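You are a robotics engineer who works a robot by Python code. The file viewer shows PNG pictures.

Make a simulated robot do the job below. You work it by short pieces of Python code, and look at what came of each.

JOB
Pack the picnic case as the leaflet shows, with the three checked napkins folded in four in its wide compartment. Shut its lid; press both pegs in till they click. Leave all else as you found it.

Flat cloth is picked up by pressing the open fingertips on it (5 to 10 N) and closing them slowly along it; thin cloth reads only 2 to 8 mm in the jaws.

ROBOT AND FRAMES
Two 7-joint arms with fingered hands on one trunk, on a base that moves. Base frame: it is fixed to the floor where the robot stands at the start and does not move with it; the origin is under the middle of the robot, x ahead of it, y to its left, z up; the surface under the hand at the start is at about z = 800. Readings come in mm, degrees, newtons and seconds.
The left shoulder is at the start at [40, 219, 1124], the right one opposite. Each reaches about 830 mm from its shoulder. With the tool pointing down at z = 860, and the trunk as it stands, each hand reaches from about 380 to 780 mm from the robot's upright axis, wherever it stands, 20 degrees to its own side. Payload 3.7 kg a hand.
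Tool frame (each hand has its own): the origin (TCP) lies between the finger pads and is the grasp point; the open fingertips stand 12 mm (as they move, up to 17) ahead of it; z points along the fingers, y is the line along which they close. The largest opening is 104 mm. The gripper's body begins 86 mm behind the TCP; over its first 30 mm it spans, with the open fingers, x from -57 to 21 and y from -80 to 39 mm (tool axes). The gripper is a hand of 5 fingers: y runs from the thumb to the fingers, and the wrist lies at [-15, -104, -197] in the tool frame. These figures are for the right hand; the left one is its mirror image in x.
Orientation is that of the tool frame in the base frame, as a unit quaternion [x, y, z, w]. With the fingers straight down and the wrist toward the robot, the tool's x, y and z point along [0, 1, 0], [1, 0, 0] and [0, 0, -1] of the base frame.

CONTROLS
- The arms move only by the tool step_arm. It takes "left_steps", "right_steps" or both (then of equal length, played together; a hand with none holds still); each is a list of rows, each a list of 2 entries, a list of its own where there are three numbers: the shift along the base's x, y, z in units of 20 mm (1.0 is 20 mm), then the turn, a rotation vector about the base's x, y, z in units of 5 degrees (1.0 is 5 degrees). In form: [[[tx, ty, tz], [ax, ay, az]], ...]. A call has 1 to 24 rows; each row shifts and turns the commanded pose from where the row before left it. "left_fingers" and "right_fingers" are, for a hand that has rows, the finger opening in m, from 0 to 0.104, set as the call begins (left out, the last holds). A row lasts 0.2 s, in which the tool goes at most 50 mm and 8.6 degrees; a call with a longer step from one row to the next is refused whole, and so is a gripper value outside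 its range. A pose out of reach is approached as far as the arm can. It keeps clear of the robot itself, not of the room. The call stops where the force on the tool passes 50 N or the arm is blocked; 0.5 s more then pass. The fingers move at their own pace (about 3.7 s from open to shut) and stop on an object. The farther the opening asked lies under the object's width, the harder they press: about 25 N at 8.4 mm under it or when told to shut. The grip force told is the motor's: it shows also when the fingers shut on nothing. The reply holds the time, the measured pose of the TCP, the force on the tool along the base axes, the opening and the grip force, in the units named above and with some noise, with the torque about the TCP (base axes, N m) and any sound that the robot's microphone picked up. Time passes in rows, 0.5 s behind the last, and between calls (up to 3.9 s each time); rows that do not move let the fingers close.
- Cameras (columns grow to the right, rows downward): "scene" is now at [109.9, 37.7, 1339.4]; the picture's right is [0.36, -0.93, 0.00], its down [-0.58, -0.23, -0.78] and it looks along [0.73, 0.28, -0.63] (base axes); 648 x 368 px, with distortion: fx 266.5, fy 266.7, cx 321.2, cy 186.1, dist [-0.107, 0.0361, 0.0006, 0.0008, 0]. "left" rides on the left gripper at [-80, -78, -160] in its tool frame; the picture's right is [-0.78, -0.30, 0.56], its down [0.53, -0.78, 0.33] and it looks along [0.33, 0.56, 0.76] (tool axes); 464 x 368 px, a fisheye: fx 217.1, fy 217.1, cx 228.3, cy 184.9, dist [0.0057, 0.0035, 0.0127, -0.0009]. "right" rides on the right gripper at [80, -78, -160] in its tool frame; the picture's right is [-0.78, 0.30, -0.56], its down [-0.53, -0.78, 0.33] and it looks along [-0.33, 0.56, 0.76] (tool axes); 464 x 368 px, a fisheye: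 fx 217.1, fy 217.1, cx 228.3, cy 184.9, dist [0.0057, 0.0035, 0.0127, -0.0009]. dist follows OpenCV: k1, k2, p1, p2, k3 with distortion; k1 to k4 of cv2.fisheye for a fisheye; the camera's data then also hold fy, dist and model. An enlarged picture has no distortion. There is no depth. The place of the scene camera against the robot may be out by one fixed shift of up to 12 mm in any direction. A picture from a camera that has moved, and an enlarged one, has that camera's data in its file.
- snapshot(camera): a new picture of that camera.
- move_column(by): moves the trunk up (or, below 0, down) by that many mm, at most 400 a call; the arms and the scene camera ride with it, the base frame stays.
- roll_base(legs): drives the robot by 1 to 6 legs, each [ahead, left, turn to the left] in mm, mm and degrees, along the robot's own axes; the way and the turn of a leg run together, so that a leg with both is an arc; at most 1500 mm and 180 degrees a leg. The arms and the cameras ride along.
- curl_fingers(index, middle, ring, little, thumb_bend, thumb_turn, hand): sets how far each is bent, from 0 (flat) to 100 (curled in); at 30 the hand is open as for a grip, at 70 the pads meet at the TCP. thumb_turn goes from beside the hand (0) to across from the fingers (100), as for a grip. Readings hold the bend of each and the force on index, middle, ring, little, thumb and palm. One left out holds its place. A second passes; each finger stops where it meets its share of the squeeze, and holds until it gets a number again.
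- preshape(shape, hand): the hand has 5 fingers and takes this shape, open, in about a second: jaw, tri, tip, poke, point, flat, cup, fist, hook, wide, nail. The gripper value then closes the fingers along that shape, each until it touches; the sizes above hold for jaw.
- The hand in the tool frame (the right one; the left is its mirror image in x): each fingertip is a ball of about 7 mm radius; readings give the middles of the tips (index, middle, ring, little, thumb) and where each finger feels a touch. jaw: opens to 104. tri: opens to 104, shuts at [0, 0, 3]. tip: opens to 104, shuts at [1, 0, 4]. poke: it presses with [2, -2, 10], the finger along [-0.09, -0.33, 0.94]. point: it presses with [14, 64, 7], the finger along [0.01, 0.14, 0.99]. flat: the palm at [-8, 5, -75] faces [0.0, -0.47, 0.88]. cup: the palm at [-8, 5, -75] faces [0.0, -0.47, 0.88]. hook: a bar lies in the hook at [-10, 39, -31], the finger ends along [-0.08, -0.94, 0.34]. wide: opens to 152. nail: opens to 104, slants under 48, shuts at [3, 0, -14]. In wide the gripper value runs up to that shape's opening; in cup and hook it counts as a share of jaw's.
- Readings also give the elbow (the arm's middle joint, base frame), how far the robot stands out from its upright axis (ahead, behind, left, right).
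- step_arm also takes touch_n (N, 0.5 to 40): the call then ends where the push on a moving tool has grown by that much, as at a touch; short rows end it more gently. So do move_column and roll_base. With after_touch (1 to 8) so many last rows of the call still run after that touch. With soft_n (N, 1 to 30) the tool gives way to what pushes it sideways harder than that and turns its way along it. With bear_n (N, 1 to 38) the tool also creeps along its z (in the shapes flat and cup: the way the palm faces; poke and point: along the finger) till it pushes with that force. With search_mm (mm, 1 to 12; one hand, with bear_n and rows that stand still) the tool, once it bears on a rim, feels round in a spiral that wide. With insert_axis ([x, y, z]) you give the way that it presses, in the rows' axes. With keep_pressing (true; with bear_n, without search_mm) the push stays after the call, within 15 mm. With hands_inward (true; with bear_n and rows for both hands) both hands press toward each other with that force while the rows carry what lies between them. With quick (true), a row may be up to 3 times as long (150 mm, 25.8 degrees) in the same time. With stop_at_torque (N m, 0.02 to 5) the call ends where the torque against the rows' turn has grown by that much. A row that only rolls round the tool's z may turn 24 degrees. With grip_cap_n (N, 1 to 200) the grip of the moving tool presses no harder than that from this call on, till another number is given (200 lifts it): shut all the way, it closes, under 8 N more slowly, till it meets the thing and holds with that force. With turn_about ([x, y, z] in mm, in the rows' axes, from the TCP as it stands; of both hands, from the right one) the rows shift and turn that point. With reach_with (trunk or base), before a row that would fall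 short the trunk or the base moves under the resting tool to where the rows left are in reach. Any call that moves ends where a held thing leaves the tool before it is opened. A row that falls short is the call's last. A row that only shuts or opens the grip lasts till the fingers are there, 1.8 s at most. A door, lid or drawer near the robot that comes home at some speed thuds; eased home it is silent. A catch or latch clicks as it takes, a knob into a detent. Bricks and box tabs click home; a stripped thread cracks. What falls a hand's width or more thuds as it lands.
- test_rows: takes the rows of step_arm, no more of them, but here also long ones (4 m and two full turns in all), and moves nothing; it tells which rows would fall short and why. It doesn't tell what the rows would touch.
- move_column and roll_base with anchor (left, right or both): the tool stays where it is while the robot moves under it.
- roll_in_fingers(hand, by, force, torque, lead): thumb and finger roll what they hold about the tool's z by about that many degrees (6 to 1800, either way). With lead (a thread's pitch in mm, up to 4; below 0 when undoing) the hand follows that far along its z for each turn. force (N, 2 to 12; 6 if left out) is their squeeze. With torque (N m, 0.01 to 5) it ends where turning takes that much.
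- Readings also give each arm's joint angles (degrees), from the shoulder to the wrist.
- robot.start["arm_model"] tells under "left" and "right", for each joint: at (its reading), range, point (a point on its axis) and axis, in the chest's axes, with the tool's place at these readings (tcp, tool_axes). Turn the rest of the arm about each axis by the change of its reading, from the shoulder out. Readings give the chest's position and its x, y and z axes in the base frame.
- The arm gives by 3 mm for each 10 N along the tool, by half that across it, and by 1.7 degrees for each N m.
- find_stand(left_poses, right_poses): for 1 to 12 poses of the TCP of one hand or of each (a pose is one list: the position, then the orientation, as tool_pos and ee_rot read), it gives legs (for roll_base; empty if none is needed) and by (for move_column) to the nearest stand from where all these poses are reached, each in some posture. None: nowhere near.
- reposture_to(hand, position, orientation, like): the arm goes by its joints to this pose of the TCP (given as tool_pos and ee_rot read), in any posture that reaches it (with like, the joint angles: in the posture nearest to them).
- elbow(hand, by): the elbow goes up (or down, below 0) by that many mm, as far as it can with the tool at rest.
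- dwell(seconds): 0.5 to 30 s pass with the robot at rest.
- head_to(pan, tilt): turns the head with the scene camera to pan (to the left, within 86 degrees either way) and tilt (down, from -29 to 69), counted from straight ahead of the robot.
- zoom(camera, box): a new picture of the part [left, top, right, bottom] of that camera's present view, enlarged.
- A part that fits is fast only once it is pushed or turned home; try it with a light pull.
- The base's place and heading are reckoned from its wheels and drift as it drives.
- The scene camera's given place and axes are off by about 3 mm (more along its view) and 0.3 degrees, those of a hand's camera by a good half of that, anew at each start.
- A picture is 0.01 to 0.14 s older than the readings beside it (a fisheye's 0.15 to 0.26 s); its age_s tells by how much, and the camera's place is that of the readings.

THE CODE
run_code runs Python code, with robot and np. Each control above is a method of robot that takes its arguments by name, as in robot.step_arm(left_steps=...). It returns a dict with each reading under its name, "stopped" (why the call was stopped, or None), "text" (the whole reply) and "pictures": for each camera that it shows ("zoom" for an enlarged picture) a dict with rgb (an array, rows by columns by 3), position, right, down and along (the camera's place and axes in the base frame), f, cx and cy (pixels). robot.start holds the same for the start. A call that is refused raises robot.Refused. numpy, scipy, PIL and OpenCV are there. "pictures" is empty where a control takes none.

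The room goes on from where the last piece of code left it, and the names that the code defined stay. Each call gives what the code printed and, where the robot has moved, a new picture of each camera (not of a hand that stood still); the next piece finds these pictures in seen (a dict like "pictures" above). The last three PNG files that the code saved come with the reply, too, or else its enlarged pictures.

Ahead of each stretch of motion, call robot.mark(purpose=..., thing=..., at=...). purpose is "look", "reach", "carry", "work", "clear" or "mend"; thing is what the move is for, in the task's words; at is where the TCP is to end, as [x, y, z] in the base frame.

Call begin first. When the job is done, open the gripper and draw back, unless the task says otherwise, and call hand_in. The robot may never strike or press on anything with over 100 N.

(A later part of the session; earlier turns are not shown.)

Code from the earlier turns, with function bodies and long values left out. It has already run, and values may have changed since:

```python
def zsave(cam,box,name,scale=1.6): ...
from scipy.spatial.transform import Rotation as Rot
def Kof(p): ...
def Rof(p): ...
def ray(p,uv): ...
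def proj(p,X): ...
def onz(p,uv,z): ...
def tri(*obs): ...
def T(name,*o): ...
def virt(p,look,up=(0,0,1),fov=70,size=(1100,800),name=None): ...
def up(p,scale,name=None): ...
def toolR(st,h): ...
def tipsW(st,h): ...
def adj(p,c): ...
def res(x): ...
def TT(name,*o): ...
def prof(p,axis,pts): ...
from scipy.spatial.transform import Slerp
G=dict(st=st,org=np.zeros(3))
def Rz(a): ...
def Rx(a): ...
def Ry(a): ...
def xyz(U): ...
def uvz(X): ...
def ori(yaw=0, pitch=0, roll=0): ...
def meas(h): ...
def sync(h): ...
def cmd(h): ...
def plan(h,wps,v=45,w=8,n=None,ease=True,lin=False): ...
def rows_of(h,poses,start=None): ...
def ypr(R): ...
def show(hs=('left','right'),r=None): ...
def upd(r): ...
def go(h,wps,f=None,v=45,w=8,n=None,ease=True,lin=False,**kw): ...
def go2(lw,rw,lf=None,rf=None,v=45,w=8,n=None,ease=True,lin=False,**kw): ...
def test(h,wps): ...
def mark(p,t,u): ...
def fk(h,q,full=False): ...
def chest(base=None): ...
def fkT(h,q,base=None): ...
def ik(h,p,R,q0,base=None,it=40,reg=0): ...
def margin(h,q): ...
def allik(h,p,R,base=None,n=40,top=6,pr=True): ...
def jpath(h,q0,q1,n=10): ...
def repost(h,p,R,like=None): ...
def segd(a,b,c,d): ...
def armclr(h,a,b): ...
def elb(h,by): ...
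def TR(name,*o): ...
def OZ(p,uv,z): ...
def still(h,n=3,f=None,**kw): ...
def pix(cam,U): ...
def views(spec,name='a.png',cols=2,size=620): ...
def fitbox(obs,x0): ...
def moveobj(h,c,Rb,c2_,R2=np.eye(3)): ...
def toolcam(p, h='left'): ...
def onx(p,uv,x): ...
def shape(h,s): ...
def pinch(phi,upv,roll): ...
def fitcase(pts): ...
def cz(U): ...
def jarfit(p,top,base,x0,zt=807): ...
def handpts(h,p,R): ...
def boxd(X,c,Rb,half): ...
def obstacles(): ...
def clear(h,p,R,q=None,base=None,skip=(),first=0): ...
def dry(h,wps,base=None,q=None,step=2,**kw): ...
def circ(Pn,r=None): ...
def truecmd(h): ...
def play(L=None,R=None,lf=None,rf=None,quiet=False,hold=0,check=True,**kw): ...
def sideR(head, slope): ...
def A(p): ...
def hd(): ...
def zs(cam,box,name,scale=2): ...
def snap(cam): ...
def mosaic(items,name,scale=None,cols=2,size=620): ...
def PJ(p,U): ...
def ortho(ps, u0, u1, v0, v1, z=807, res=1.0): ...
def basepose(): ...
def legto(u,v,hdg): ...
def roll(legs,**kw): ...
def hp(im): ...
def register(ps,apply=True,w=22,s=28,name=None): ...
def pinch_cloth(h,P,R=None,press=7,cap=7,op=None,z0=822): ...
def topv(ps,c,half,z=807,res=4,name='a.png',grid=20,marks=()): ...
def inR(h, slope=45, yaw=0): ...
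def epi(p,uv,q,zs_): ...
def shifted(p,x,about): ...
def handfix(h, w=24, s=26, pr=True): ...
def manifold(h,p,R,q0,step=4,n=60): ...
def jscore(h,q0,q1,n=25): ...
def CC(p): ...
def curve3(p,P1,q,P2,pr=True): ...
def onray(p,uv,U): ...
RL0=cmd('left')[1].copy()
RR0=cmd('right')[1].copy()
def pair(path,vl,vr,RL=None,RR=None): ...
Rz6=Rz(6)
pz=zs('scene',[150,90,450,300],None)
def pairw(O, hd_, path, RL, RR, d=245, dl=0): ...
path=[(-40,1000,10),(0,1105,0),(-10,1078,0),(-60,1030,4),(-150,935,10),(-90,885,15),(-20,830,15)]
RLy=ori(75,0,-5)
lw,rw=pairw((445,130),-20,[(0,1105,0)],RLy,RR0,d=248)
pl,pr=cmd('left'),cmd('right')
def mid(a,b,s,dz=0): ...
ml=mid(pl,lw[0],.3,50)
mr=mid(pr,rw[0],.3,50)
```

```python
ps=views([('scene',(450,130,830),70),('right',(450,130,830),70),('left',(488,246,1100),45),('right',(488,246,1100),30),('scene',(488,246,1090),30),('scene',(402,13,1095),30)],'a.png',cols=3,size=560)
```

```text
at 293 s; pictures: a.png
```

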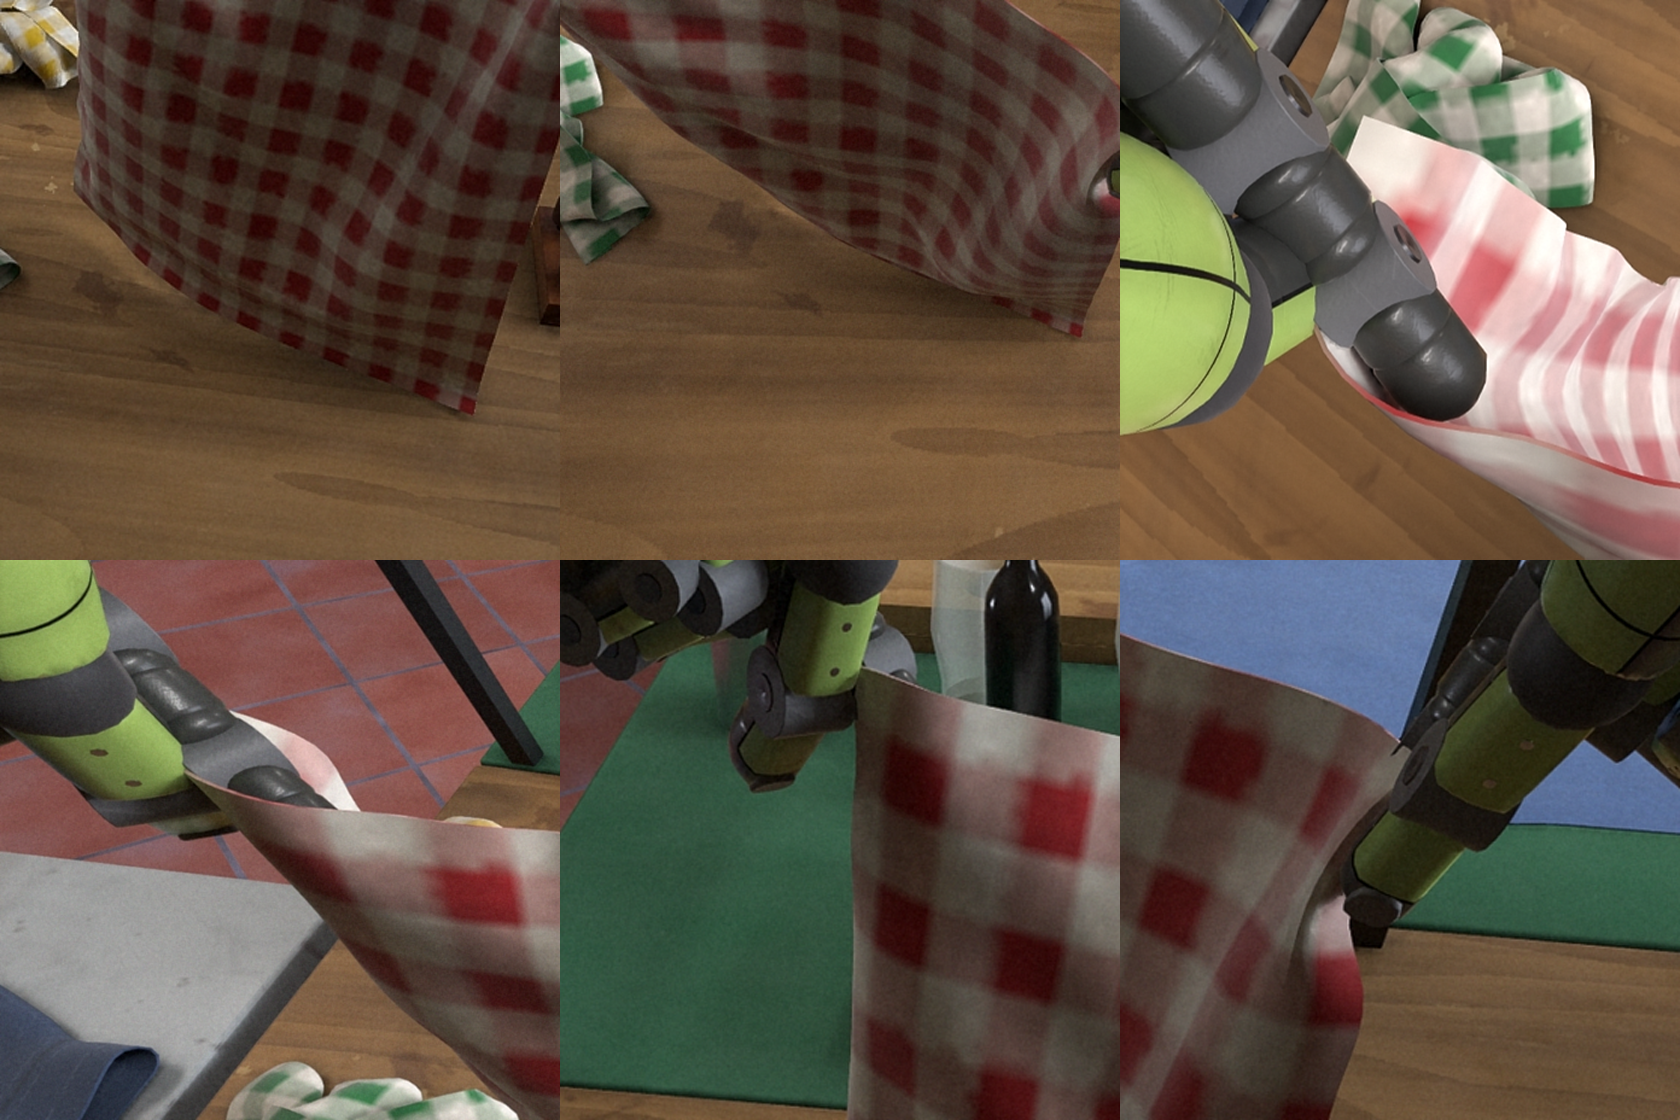

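```python
TR('BR',(ps[0],(475,414)),(ps[1],(1081,337)))
print(OZ(ps[0],(74,190),830))
TR('TLcorner',(ps[2],(1364,116)),(ps[3],(232,712)))
path=[(-12,1080,0),(-62,1032,3),(-158,934,10)]
lw,_=pairw((445,130),-20,[(x,z,0) for x,z,t in path],RLy,RR0,d=255)
_,rw=pairw((445,130),-20,path,RLy,RR0,d=255)
mark('work','red napkin: lay the lower half for the first fold',(297,184,934))
go2(lw,rw,v=20,w=5,hold=2)
ps=views([('left',(400,160,820),130),('right',(400,140,820),130),('scene',(380,160,830),80)],'a.png',cols=3,size=600)
pz=zs('scene',[150,90,450,300],None)
topv([pz],(380,150),190,z=808,res=2.4,name='b.png')
```

```text
BR [385.2   2.2 803.6] [0.4 0.4]
[513.  274.6 830. ]
TLcorner [ 502.4  246.7 1132.4] [3.7 3.7]
L [340.1 303.8 932.6] ypr [55.2 -0.5 -4.9] d [-0.  -0.  -1.4] F [-0.2  0.3  0.1] Tq [-0.04, -0.02, -0.04] op 0.0 grip 25.3 [0.0, 0.1, 0.0, 0.0, 0.0, 0.0] elb [ 182.  515. 1190.] q [106, 38, -107, 121, 69, -101, 137]
R [252.7  63.9 934.3] ypr [-21.7 -10.9  25.1] d [-0.2 -0.4  0.3] F [-0.6 -0.3  0.3] Tq [0.01, -0.11, 0.01] op 0.0 grip 24.9 [0.0, 0.0, 0.1, 0.1, 0.1, 0.1] elb [ 188. -300. 1110.] q [87, 41, -87, 142, 54, -87, 129]
at 296 s; pictures: scene, right, left, a.png, b.png
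```

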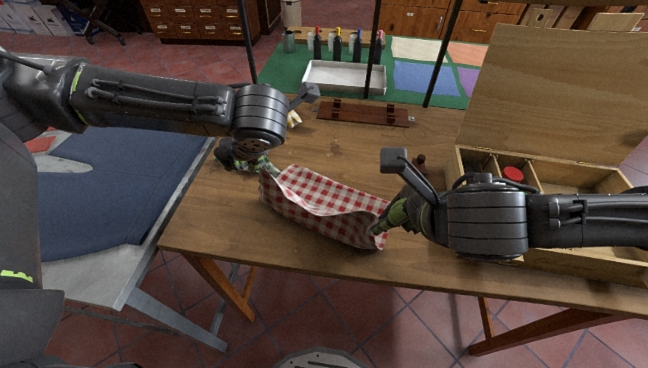

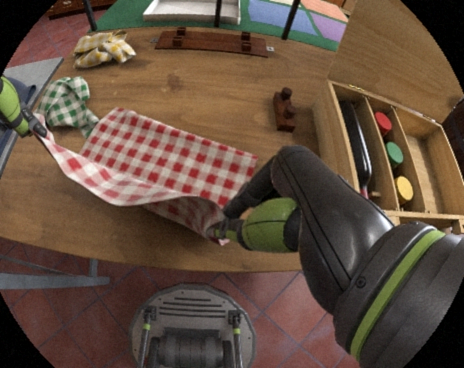

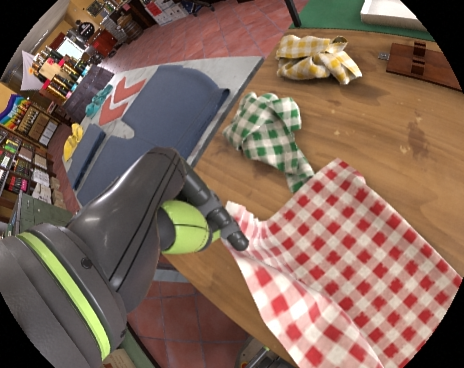

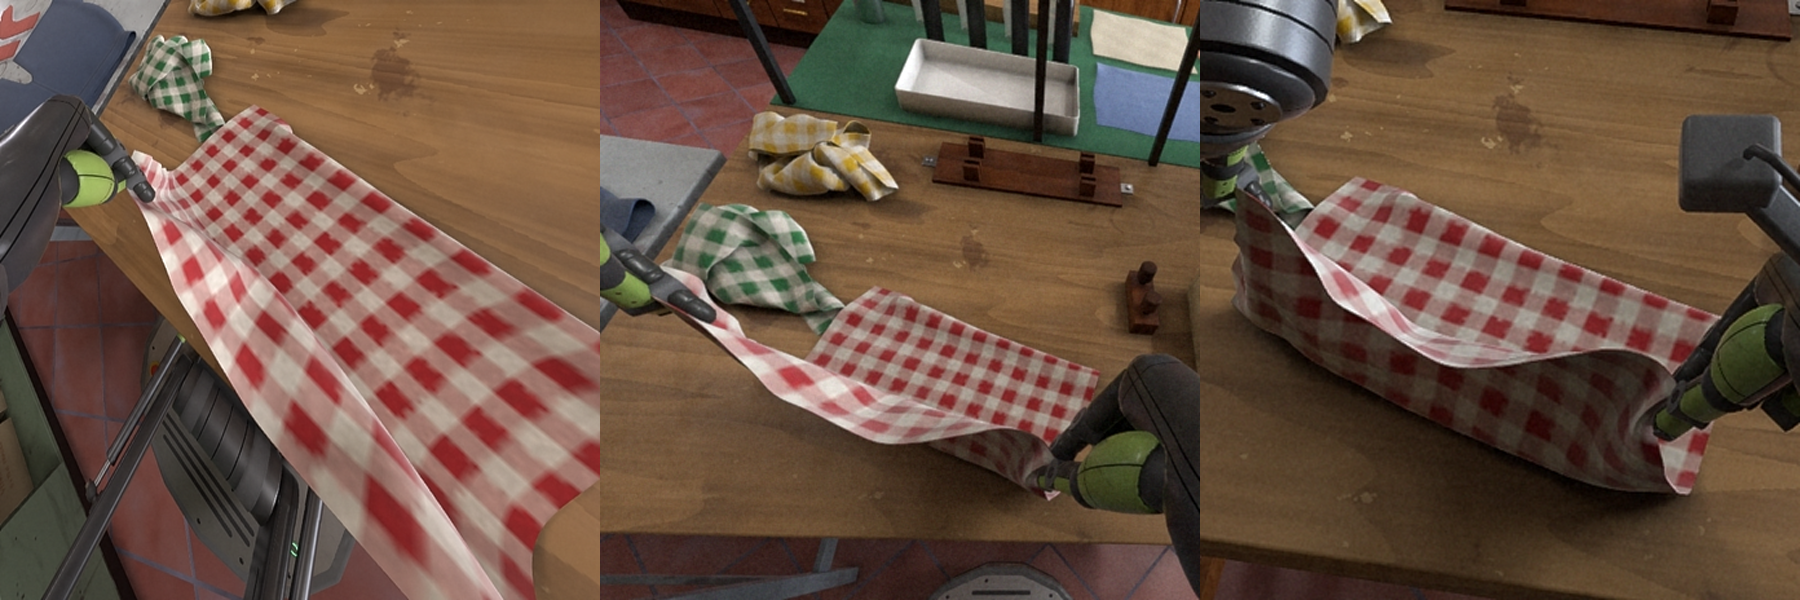

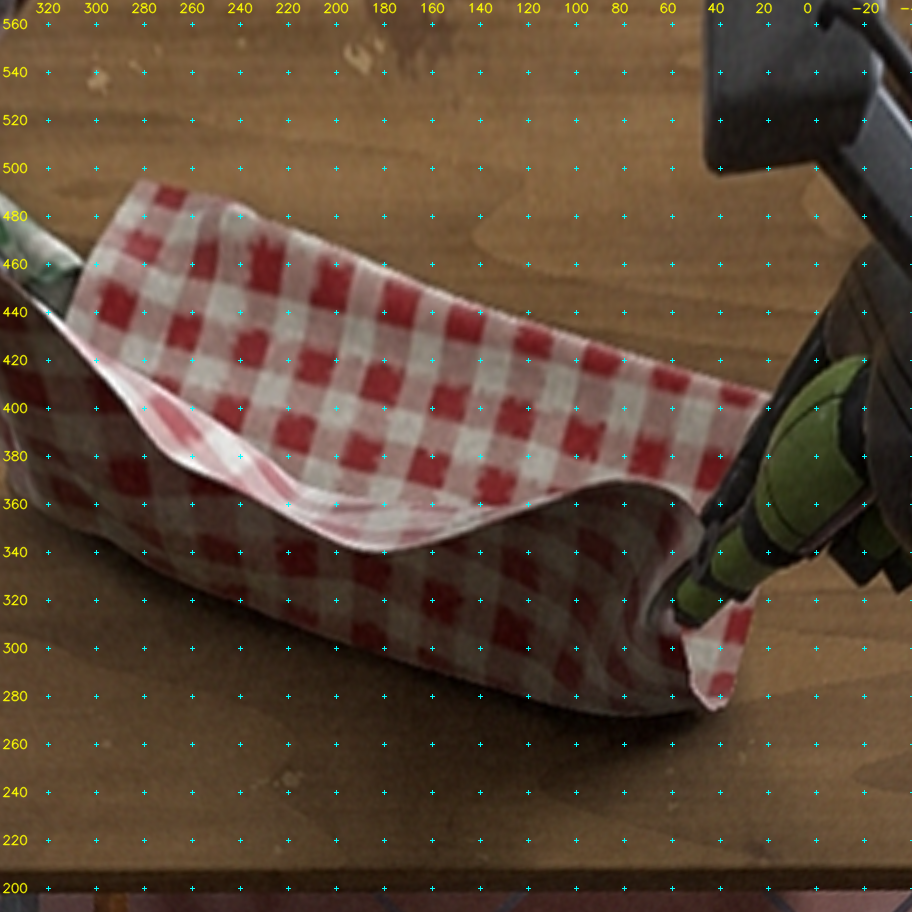

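```python
ps=views([('scene',(253,64,925),32),('right',(253,64,925),32),('left',(253,64,925),25),('scene',(340,304,935),32),('right',(340,304,935),25),('left',(340,304,935),40)],'a.png',cols=3,size=560)
```

```text
at 296 s; pictures: a.png
```

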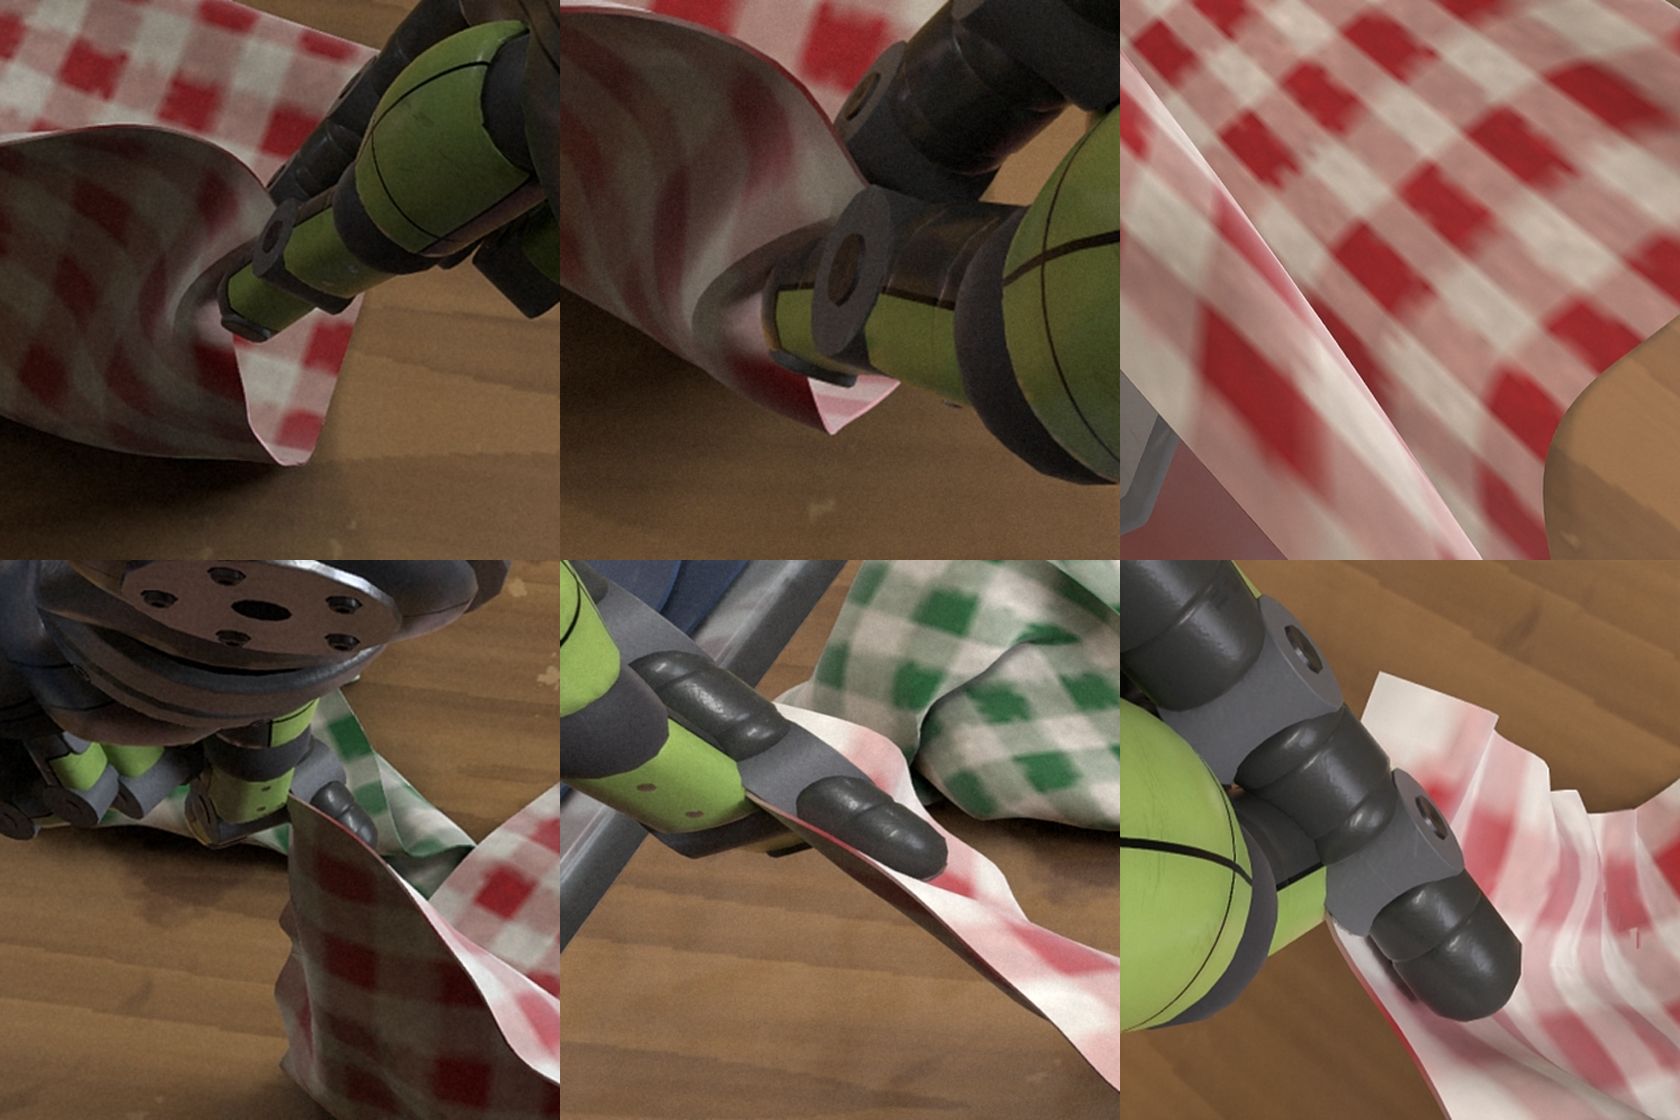

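```python
TR('TL',(ps[5],(1381,672)),(ps[4],(776,703)))
O1=(448.5,144.5)
path=[(-138,925,12),(-85,882,15),(-35,846,15)]
lw,_=pairw(O1,-18.5,[(x,z,t-10) for x,z,t in path],RLy,RR0,d=265,dl=-11)
_,rw=pairw(O1,-18.5,path,RLy,RR0,d=265,dl=-11)
mark('work','red napkin: first fold, edge over to edge',(415,145,846))
go2(lw,rw,v=16,w=5,hold=2)
ps=views([('left',(420,200,820),130),('right',(400,100,820),130),('scene',(380,160,830),80)],'a.png',cols=3,size=600)
pz=zs('scene',[150,90,450,300],None)
topv([pz],(380,150),190,z=808,res=2.4,name='b.png')
```

```text
TL [354.5 300.3 965. ] [1.9 1.9]
L [454.2 270.3 844.5] ypr [56.6 -1.5 -0.3] d [ 0.3 -0.5 -1.5] F [-0.3  0.3  0. ] Tq [-0.06, -0.03, -0.03] op 0.0 grip 25.1 [0.0, 0.0, 0.0, 0.0, 0.0, 0.0] elb [ 233.  431. 1137.] q [94, 21, -110, 85, 64, -90, 123]
R [369.4  18.7 846. ] ypr [-22.4 -16.3  24.7] d [-0.4 -0.8  0. ] F [-1.1 -0.   0.5] Tq [-0.03, -0.16, -0.04] op 0.0 grip 25.1 [0.1, 0.0, 0.0, 0.0, 0.1, 0.0] elb [ 162. -325. 1075.] q [78, 47, -92, 115, 54, -62, 103]
at 299 s; pictures: scene, right, left, a.png, b.png
```

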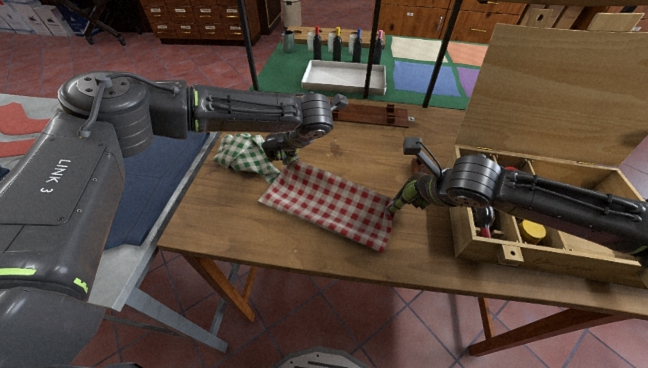

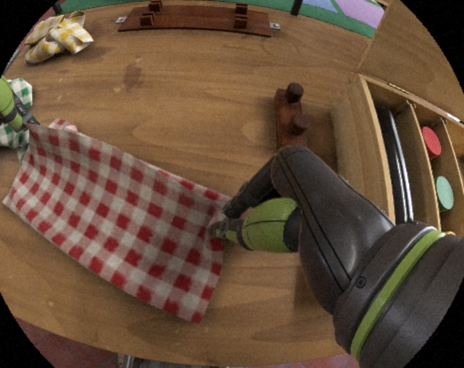

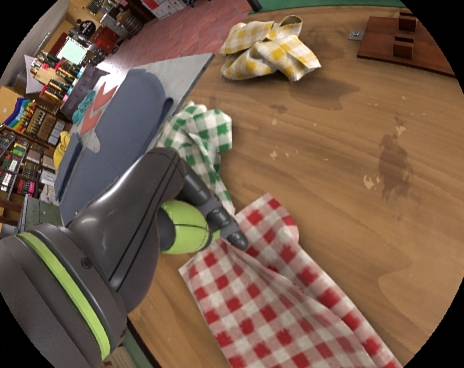

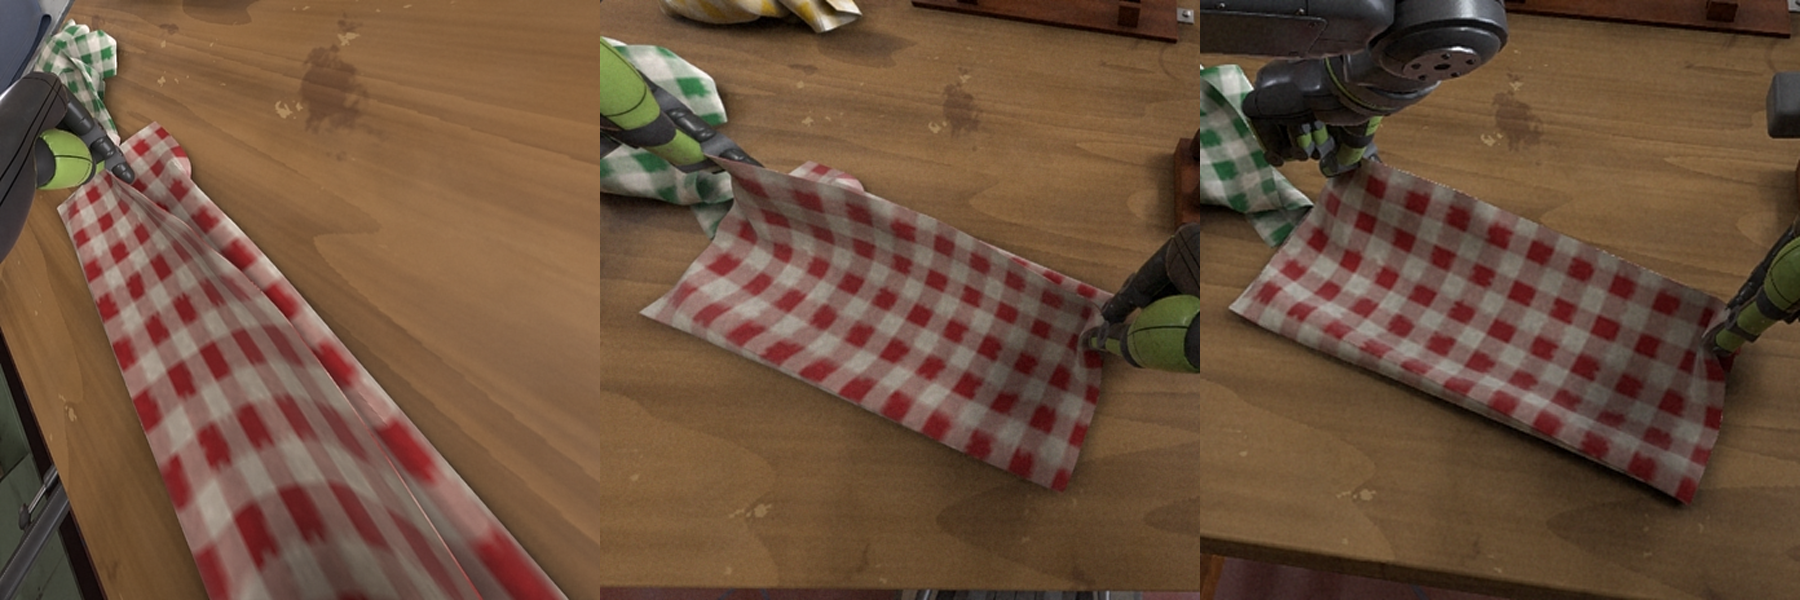

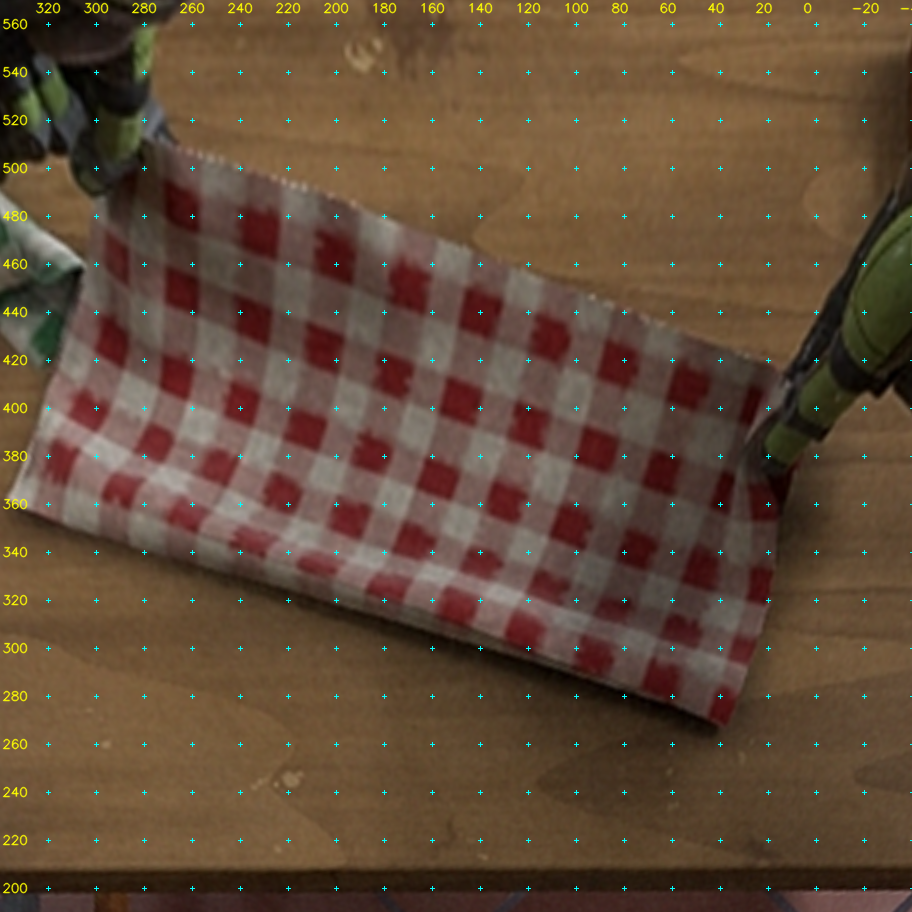

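```python
lw,_=pairw(O1,-18.5,[(-14,824,8)],RLy,RR0,d=267,dl=-11)
_,rw=pairw(O1,-18.5,[(-12,831,17)],RLy,RR0,d=267,dl=-11)
mark('work','red napkin: first fold, edge onto edge',(432,140,828))
go2(lw,rw,v=10,w=5)
ps=views([('left',(475,260,820),50),('right',(475,260,825),30),('scene',(475,260,825),30),('right',(392,10,820),50),('scene',(392,10,820),30),('left',(420,150,820),120)],'a.png',cols=3,size=560)
```

```text
L [474.1 264.7 822.9] ypr [56.4 -2.1  2.5] d [-0.  -0.4 -1.1] F [-0.6  0.4  0. ] Tq [-0.05, -0.09, -0.04] op 0.0 grip 25.2 [0.1, 0.0, 0.0, 0.0, 0.0, 0.0] elb [ 241.  406. 1120.] q [91, 16, -110, 74, 65, -88, 117]
R [391.3  11.2 830.1] ypr [-23.4 -18.7  24.5] d [ 0.1 -0.1 -0.9] F [-0.9 -0.3  0.7] Tq [-0.0, -0.12, -0.01] op 0.0 grip 25.3 [0.0, 0.0, 0.1, 0.0, 0.0, 0.1] elb [ 165. -320. 1070.] q [77, 46, -92, 108, 58, -58, 98]
at 301 s; pictures: scene, right, left, a.png
```

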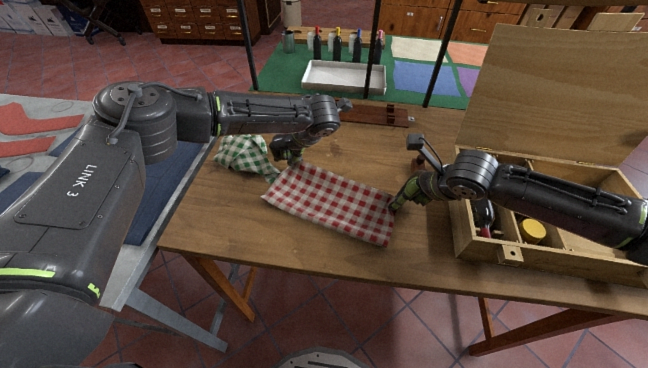

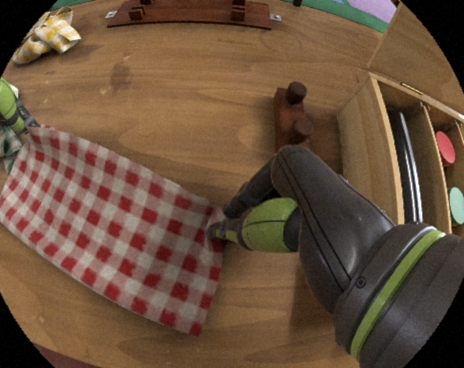

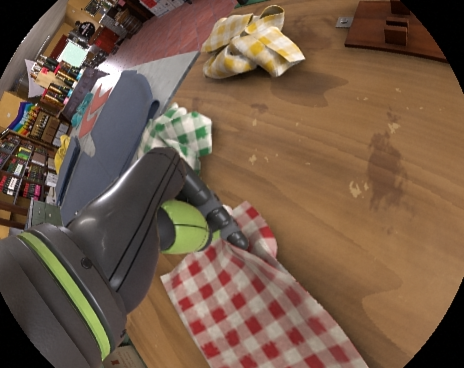

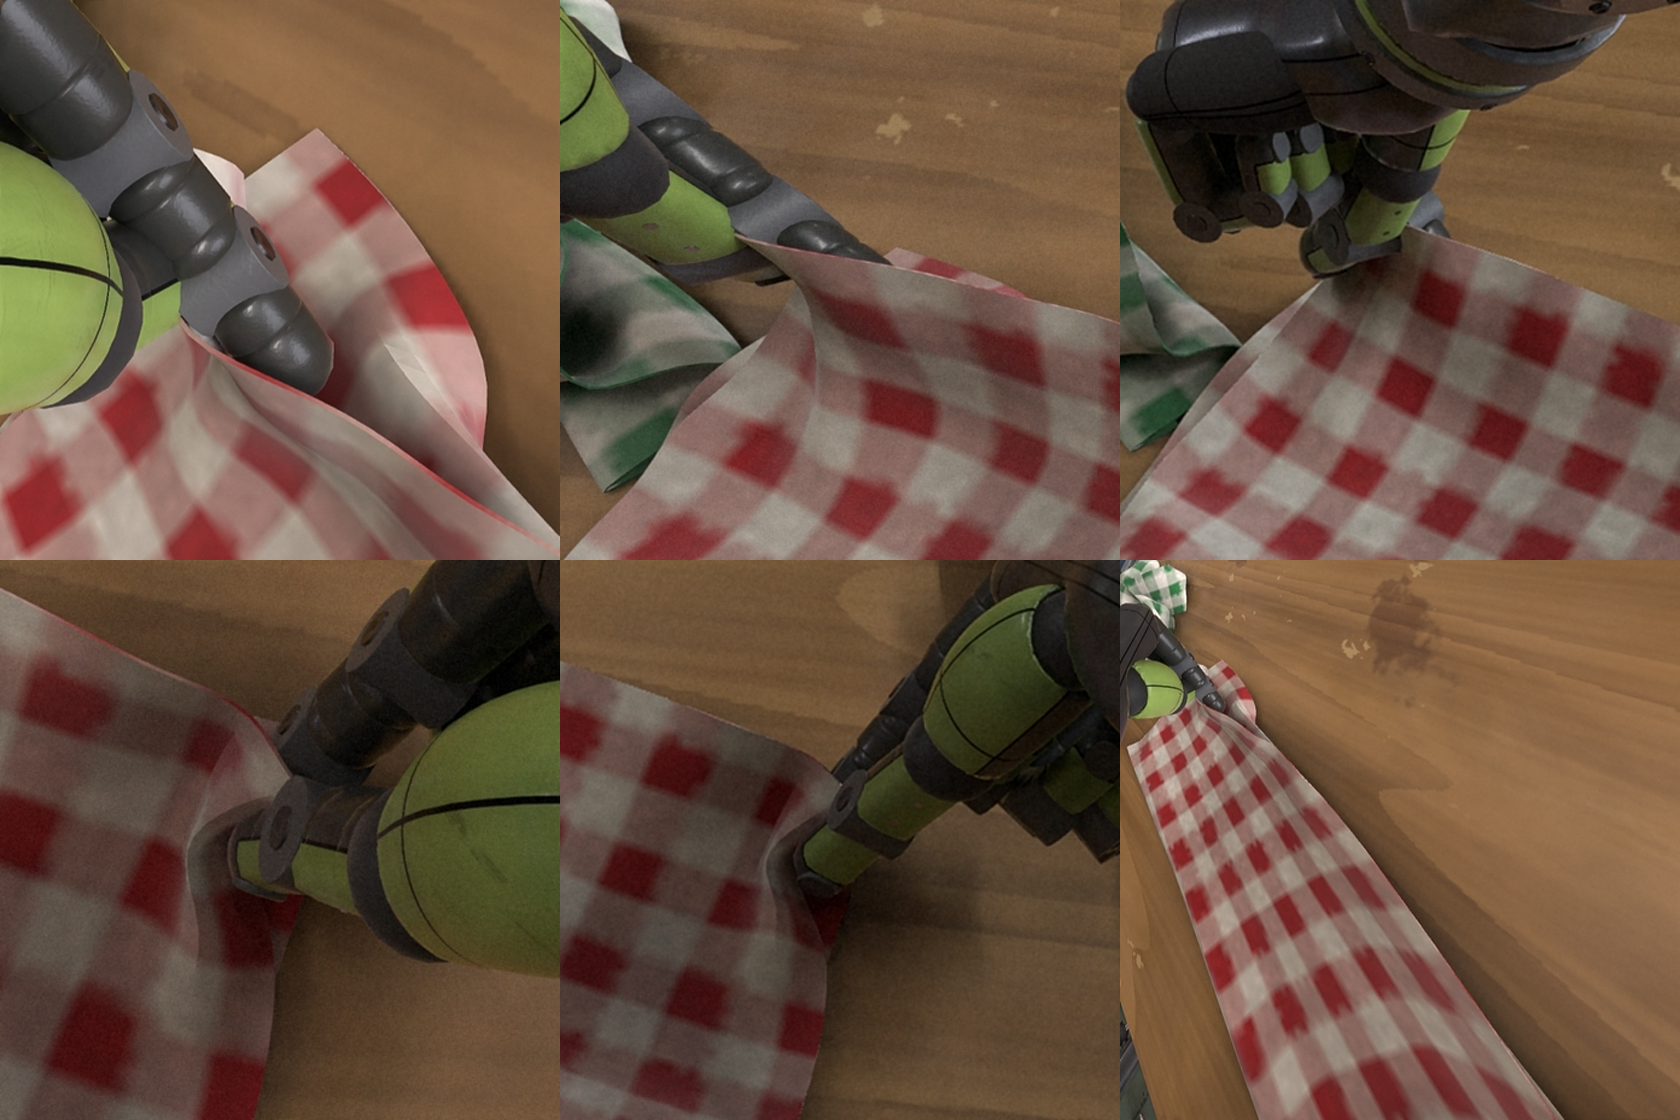

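```python
mark('clear','red napkin: let go after the first fold',(450,150,920))
play([cmd('left')]*5,[cmd('right')]*5,lf=20,rf=18,quiet=True)
print(G['st']['left_fingertips'],G['st']['right_fingertips'])
pl,Rl=cmd('left');pr,Rr=cmd('right')
ax=Rz(-18.5)@np.array([1,0,0.]); ay=Rz(-18.5)@np.array([0,1,0.])
go2([(pl+ax*16+ay*10+[0,0,10],Rl),(pl+ax*28+ay*20+[0,0,40],Rl),((490,330,930),ori(30,0,-5))],
    [(pr+ax*12-ay*3+[0,0,10],Rr),(pr+ax*18-ay*3+[0,0,40],Rr),((400,10,930),ori(5,0,10))],v=16,w=6,lf=30,rf=39)
pz=zs('scene',[150,90,450,300],'a.png')
topv([pz],(380,160),190,z=810,res=2.4,name='b.png')
```

```text
[[0.1, 18.0, 4.2], [8.6, -3.8, -47.0], [25.3, -6.8, -55.1], [35.5, -8.1, -62.6], [0.3, -18.3, 3.4]] [[-0.1, 15.9, 4.2], [-8.2, -4.2, -47.0], [-24.8, -6.9, -55.4], [-35.6, -9.4, -61.1], [0.7, -16.8, 2.3]]
L [491.  329.7 929.2] ypr [30.3 -0.3 -5.1] d [ 1.  -0.3 -0.8] F [ 0.   0.  -0.1] Tq [0.02, -0.02, 0.01] op 26.3 grip 0.0 [0.1, 0.0, 0.0, 0.0, 0.0, 0.1] elb [ 185.  517. 1174.] q [103, 39, -108, 92, 62, -72, 92]
R [399.8  10.2 929.5] ypr [ 5. -0. 10.] d [-0.2  0.2 -0.5] F [-0.6 -0.3  0. ] Tq [0.04, -0.1, 0.0] op 37.4 grip 0.0 [0.0, 0.0, 0.1, 0.0, 0.1, 0.0] elb [ 176. -315. 1127.] q [91, 45, -91, 114, 58, -67, 75]
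at 306 s; pictures: scene, right, left, a.png, b.png
```

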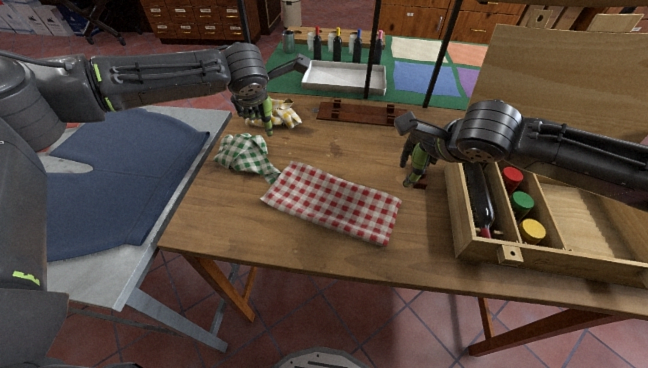

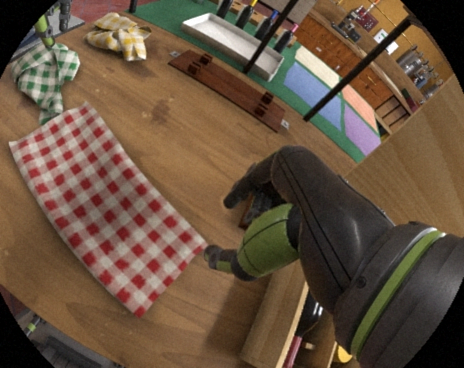

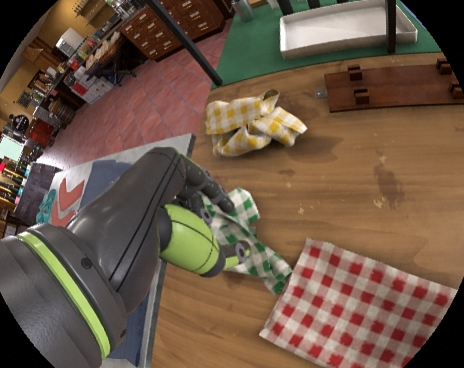

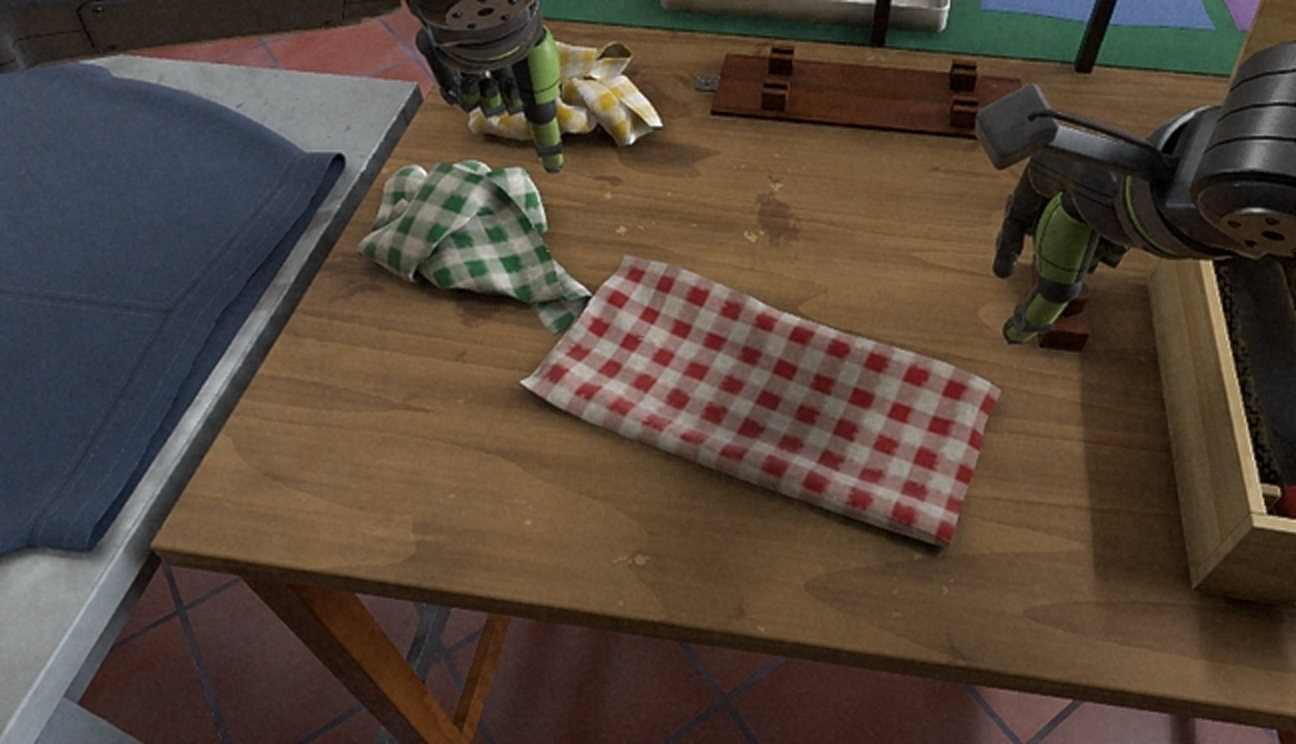

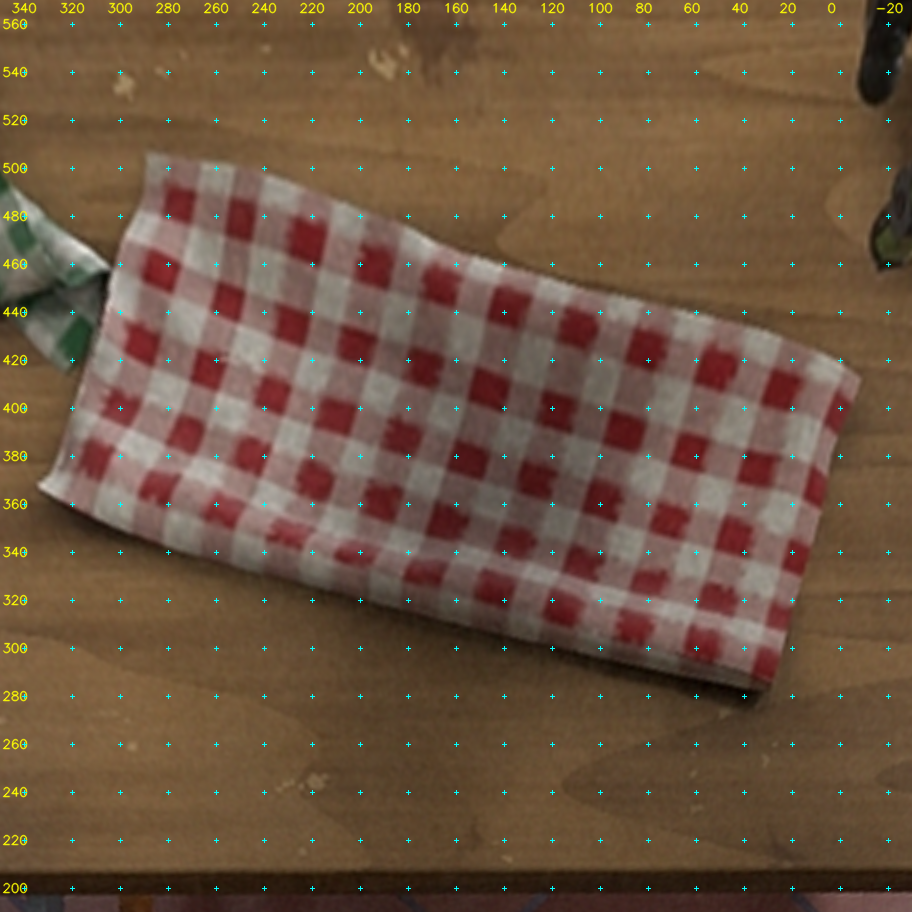

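```python
Rp=ori(73.4,1,0)
wp=[((396,90,915),ori(40,0,4)),((394,155,865),Rp),((394,160,838),Rp)]
test('right',wp); dry('right',wp)
mark('reach','red napkin: middle of the half fold',(394,160,838))
go('right',wp,f=50,v=30,w=8)
print(G['st']['right_fingertips'])
ps=views([('scene',(392,162,815),70),('left',(392,162,815),90),('right',(392,162,815),110)],'a.png',cols=3,size=620)
```

```text
right every row is in reach
right fingertips at the last pose, as now bent (base frame): [[303.0, 324.0, 834.0], [313.0, 294.0, 885.0], [331.0, 292.0, 894.0], [342.0, 291.0, 900.0], [307.0, 271.0, 834.0]]
[400.  19. 930.] e 0 m 31 {}
[398.  52. 925.] e 0 m 35 {}
[396.  86. 916.] e 0 m 41 {}
[395. 121. 902.] e 0 m 47 {}
[394. 150. 874.] e 0 m 47 {'table': (51, 0)}
[394. 160. 838.] e 0 m 44 {'table': (16, 0)}
R [394.4 159.3 838.2] ypr [73.2  0.9  0.1] d [ 0.4 -0.7  0.2] F [-0.1 -0.3 -0.5] Tq [0.08, -0.04, -0.01] op 48.4 grip 0.0 [0.0, 0.0, 0.1, 0.1, 0.0, 0.1] elb [ 235. -204. 1076.] q [81, 22, -93, 86, 89, -45, -12]
[[-0.7, 32.0, 3.9], [-8.2, -4.2, -47.0], [-24.8, -6.9, -55.4], [-35.6, -9.4, -61.1], [0.0, -33.1, 3.7]]
at 309 s; pictures: scene, right, a.png
```

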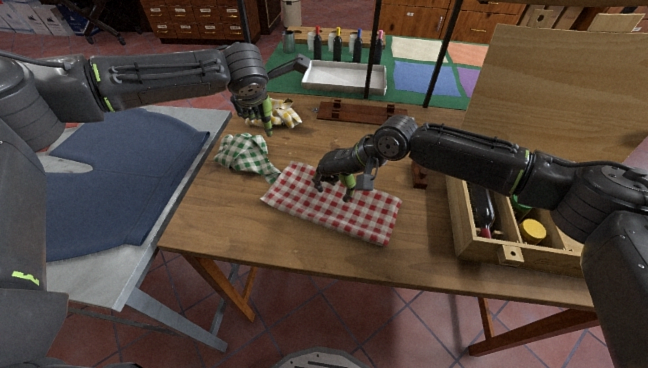

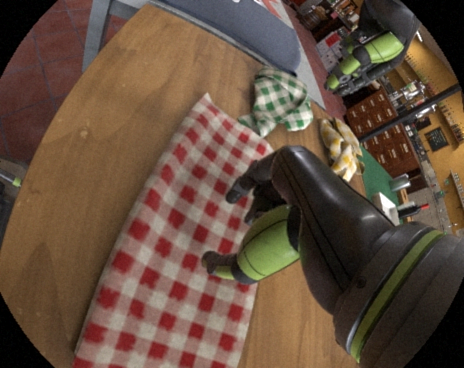

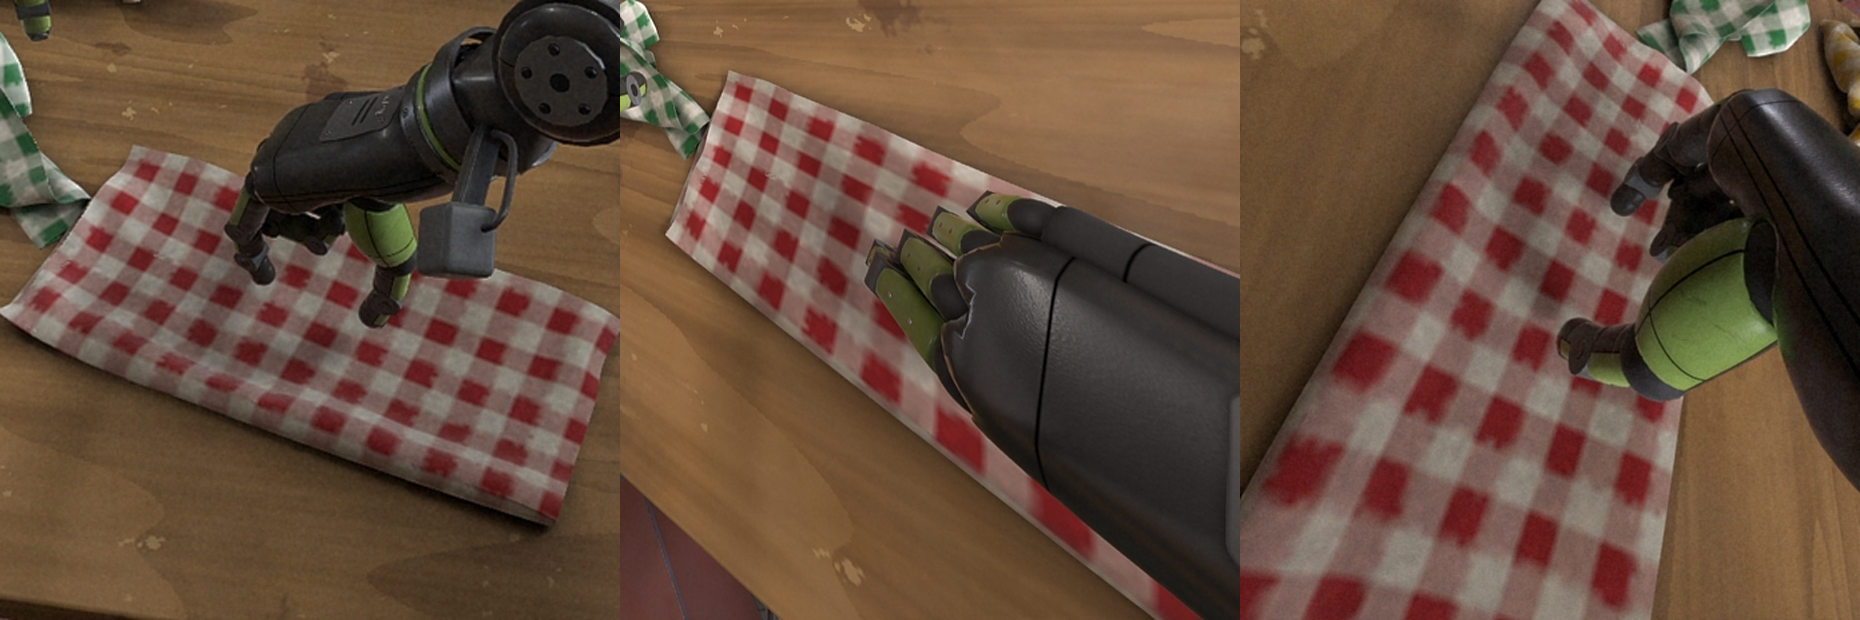

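```python
for z in (828,834):
    a=OZ(ps[0],(263,273),z); b=OZ(ps[0],(374,315),z); print(z,a,b,(a+b)/2)
cs=[OZ(ps[0],uv,z) for uv,z in (((132,146),812),((0,314),818),((553,523),812))]
print(cs)
print(TR('FL',(ps[0],(132,146)),(ps[1],(728,72))),TR('NL',(ps[0],(0,314)),(ps[1],(667,234))))
```

```text
828 [401.5 189.7 828. ] [382.  126.7 828. ] [391.7 158.2 828. ]
834 [396.6 188.9 834. ] [377.4 126.7 834. ] [387.  157.8 834. ]
[array([502.7, 288.2, 812. ]), array([359.2, 328. , 818. ]), array([282.4,  29.8, 812. ])]
FL [497.7 284.7 817.2] [1.8 1.8]
NL [363.3 329.3 811.8] [1.1 1.1]
[497.7 284.7 817.2] [363.3 329.3 811.8]
at 309 s; pictures: none, as the robot has not moved
```

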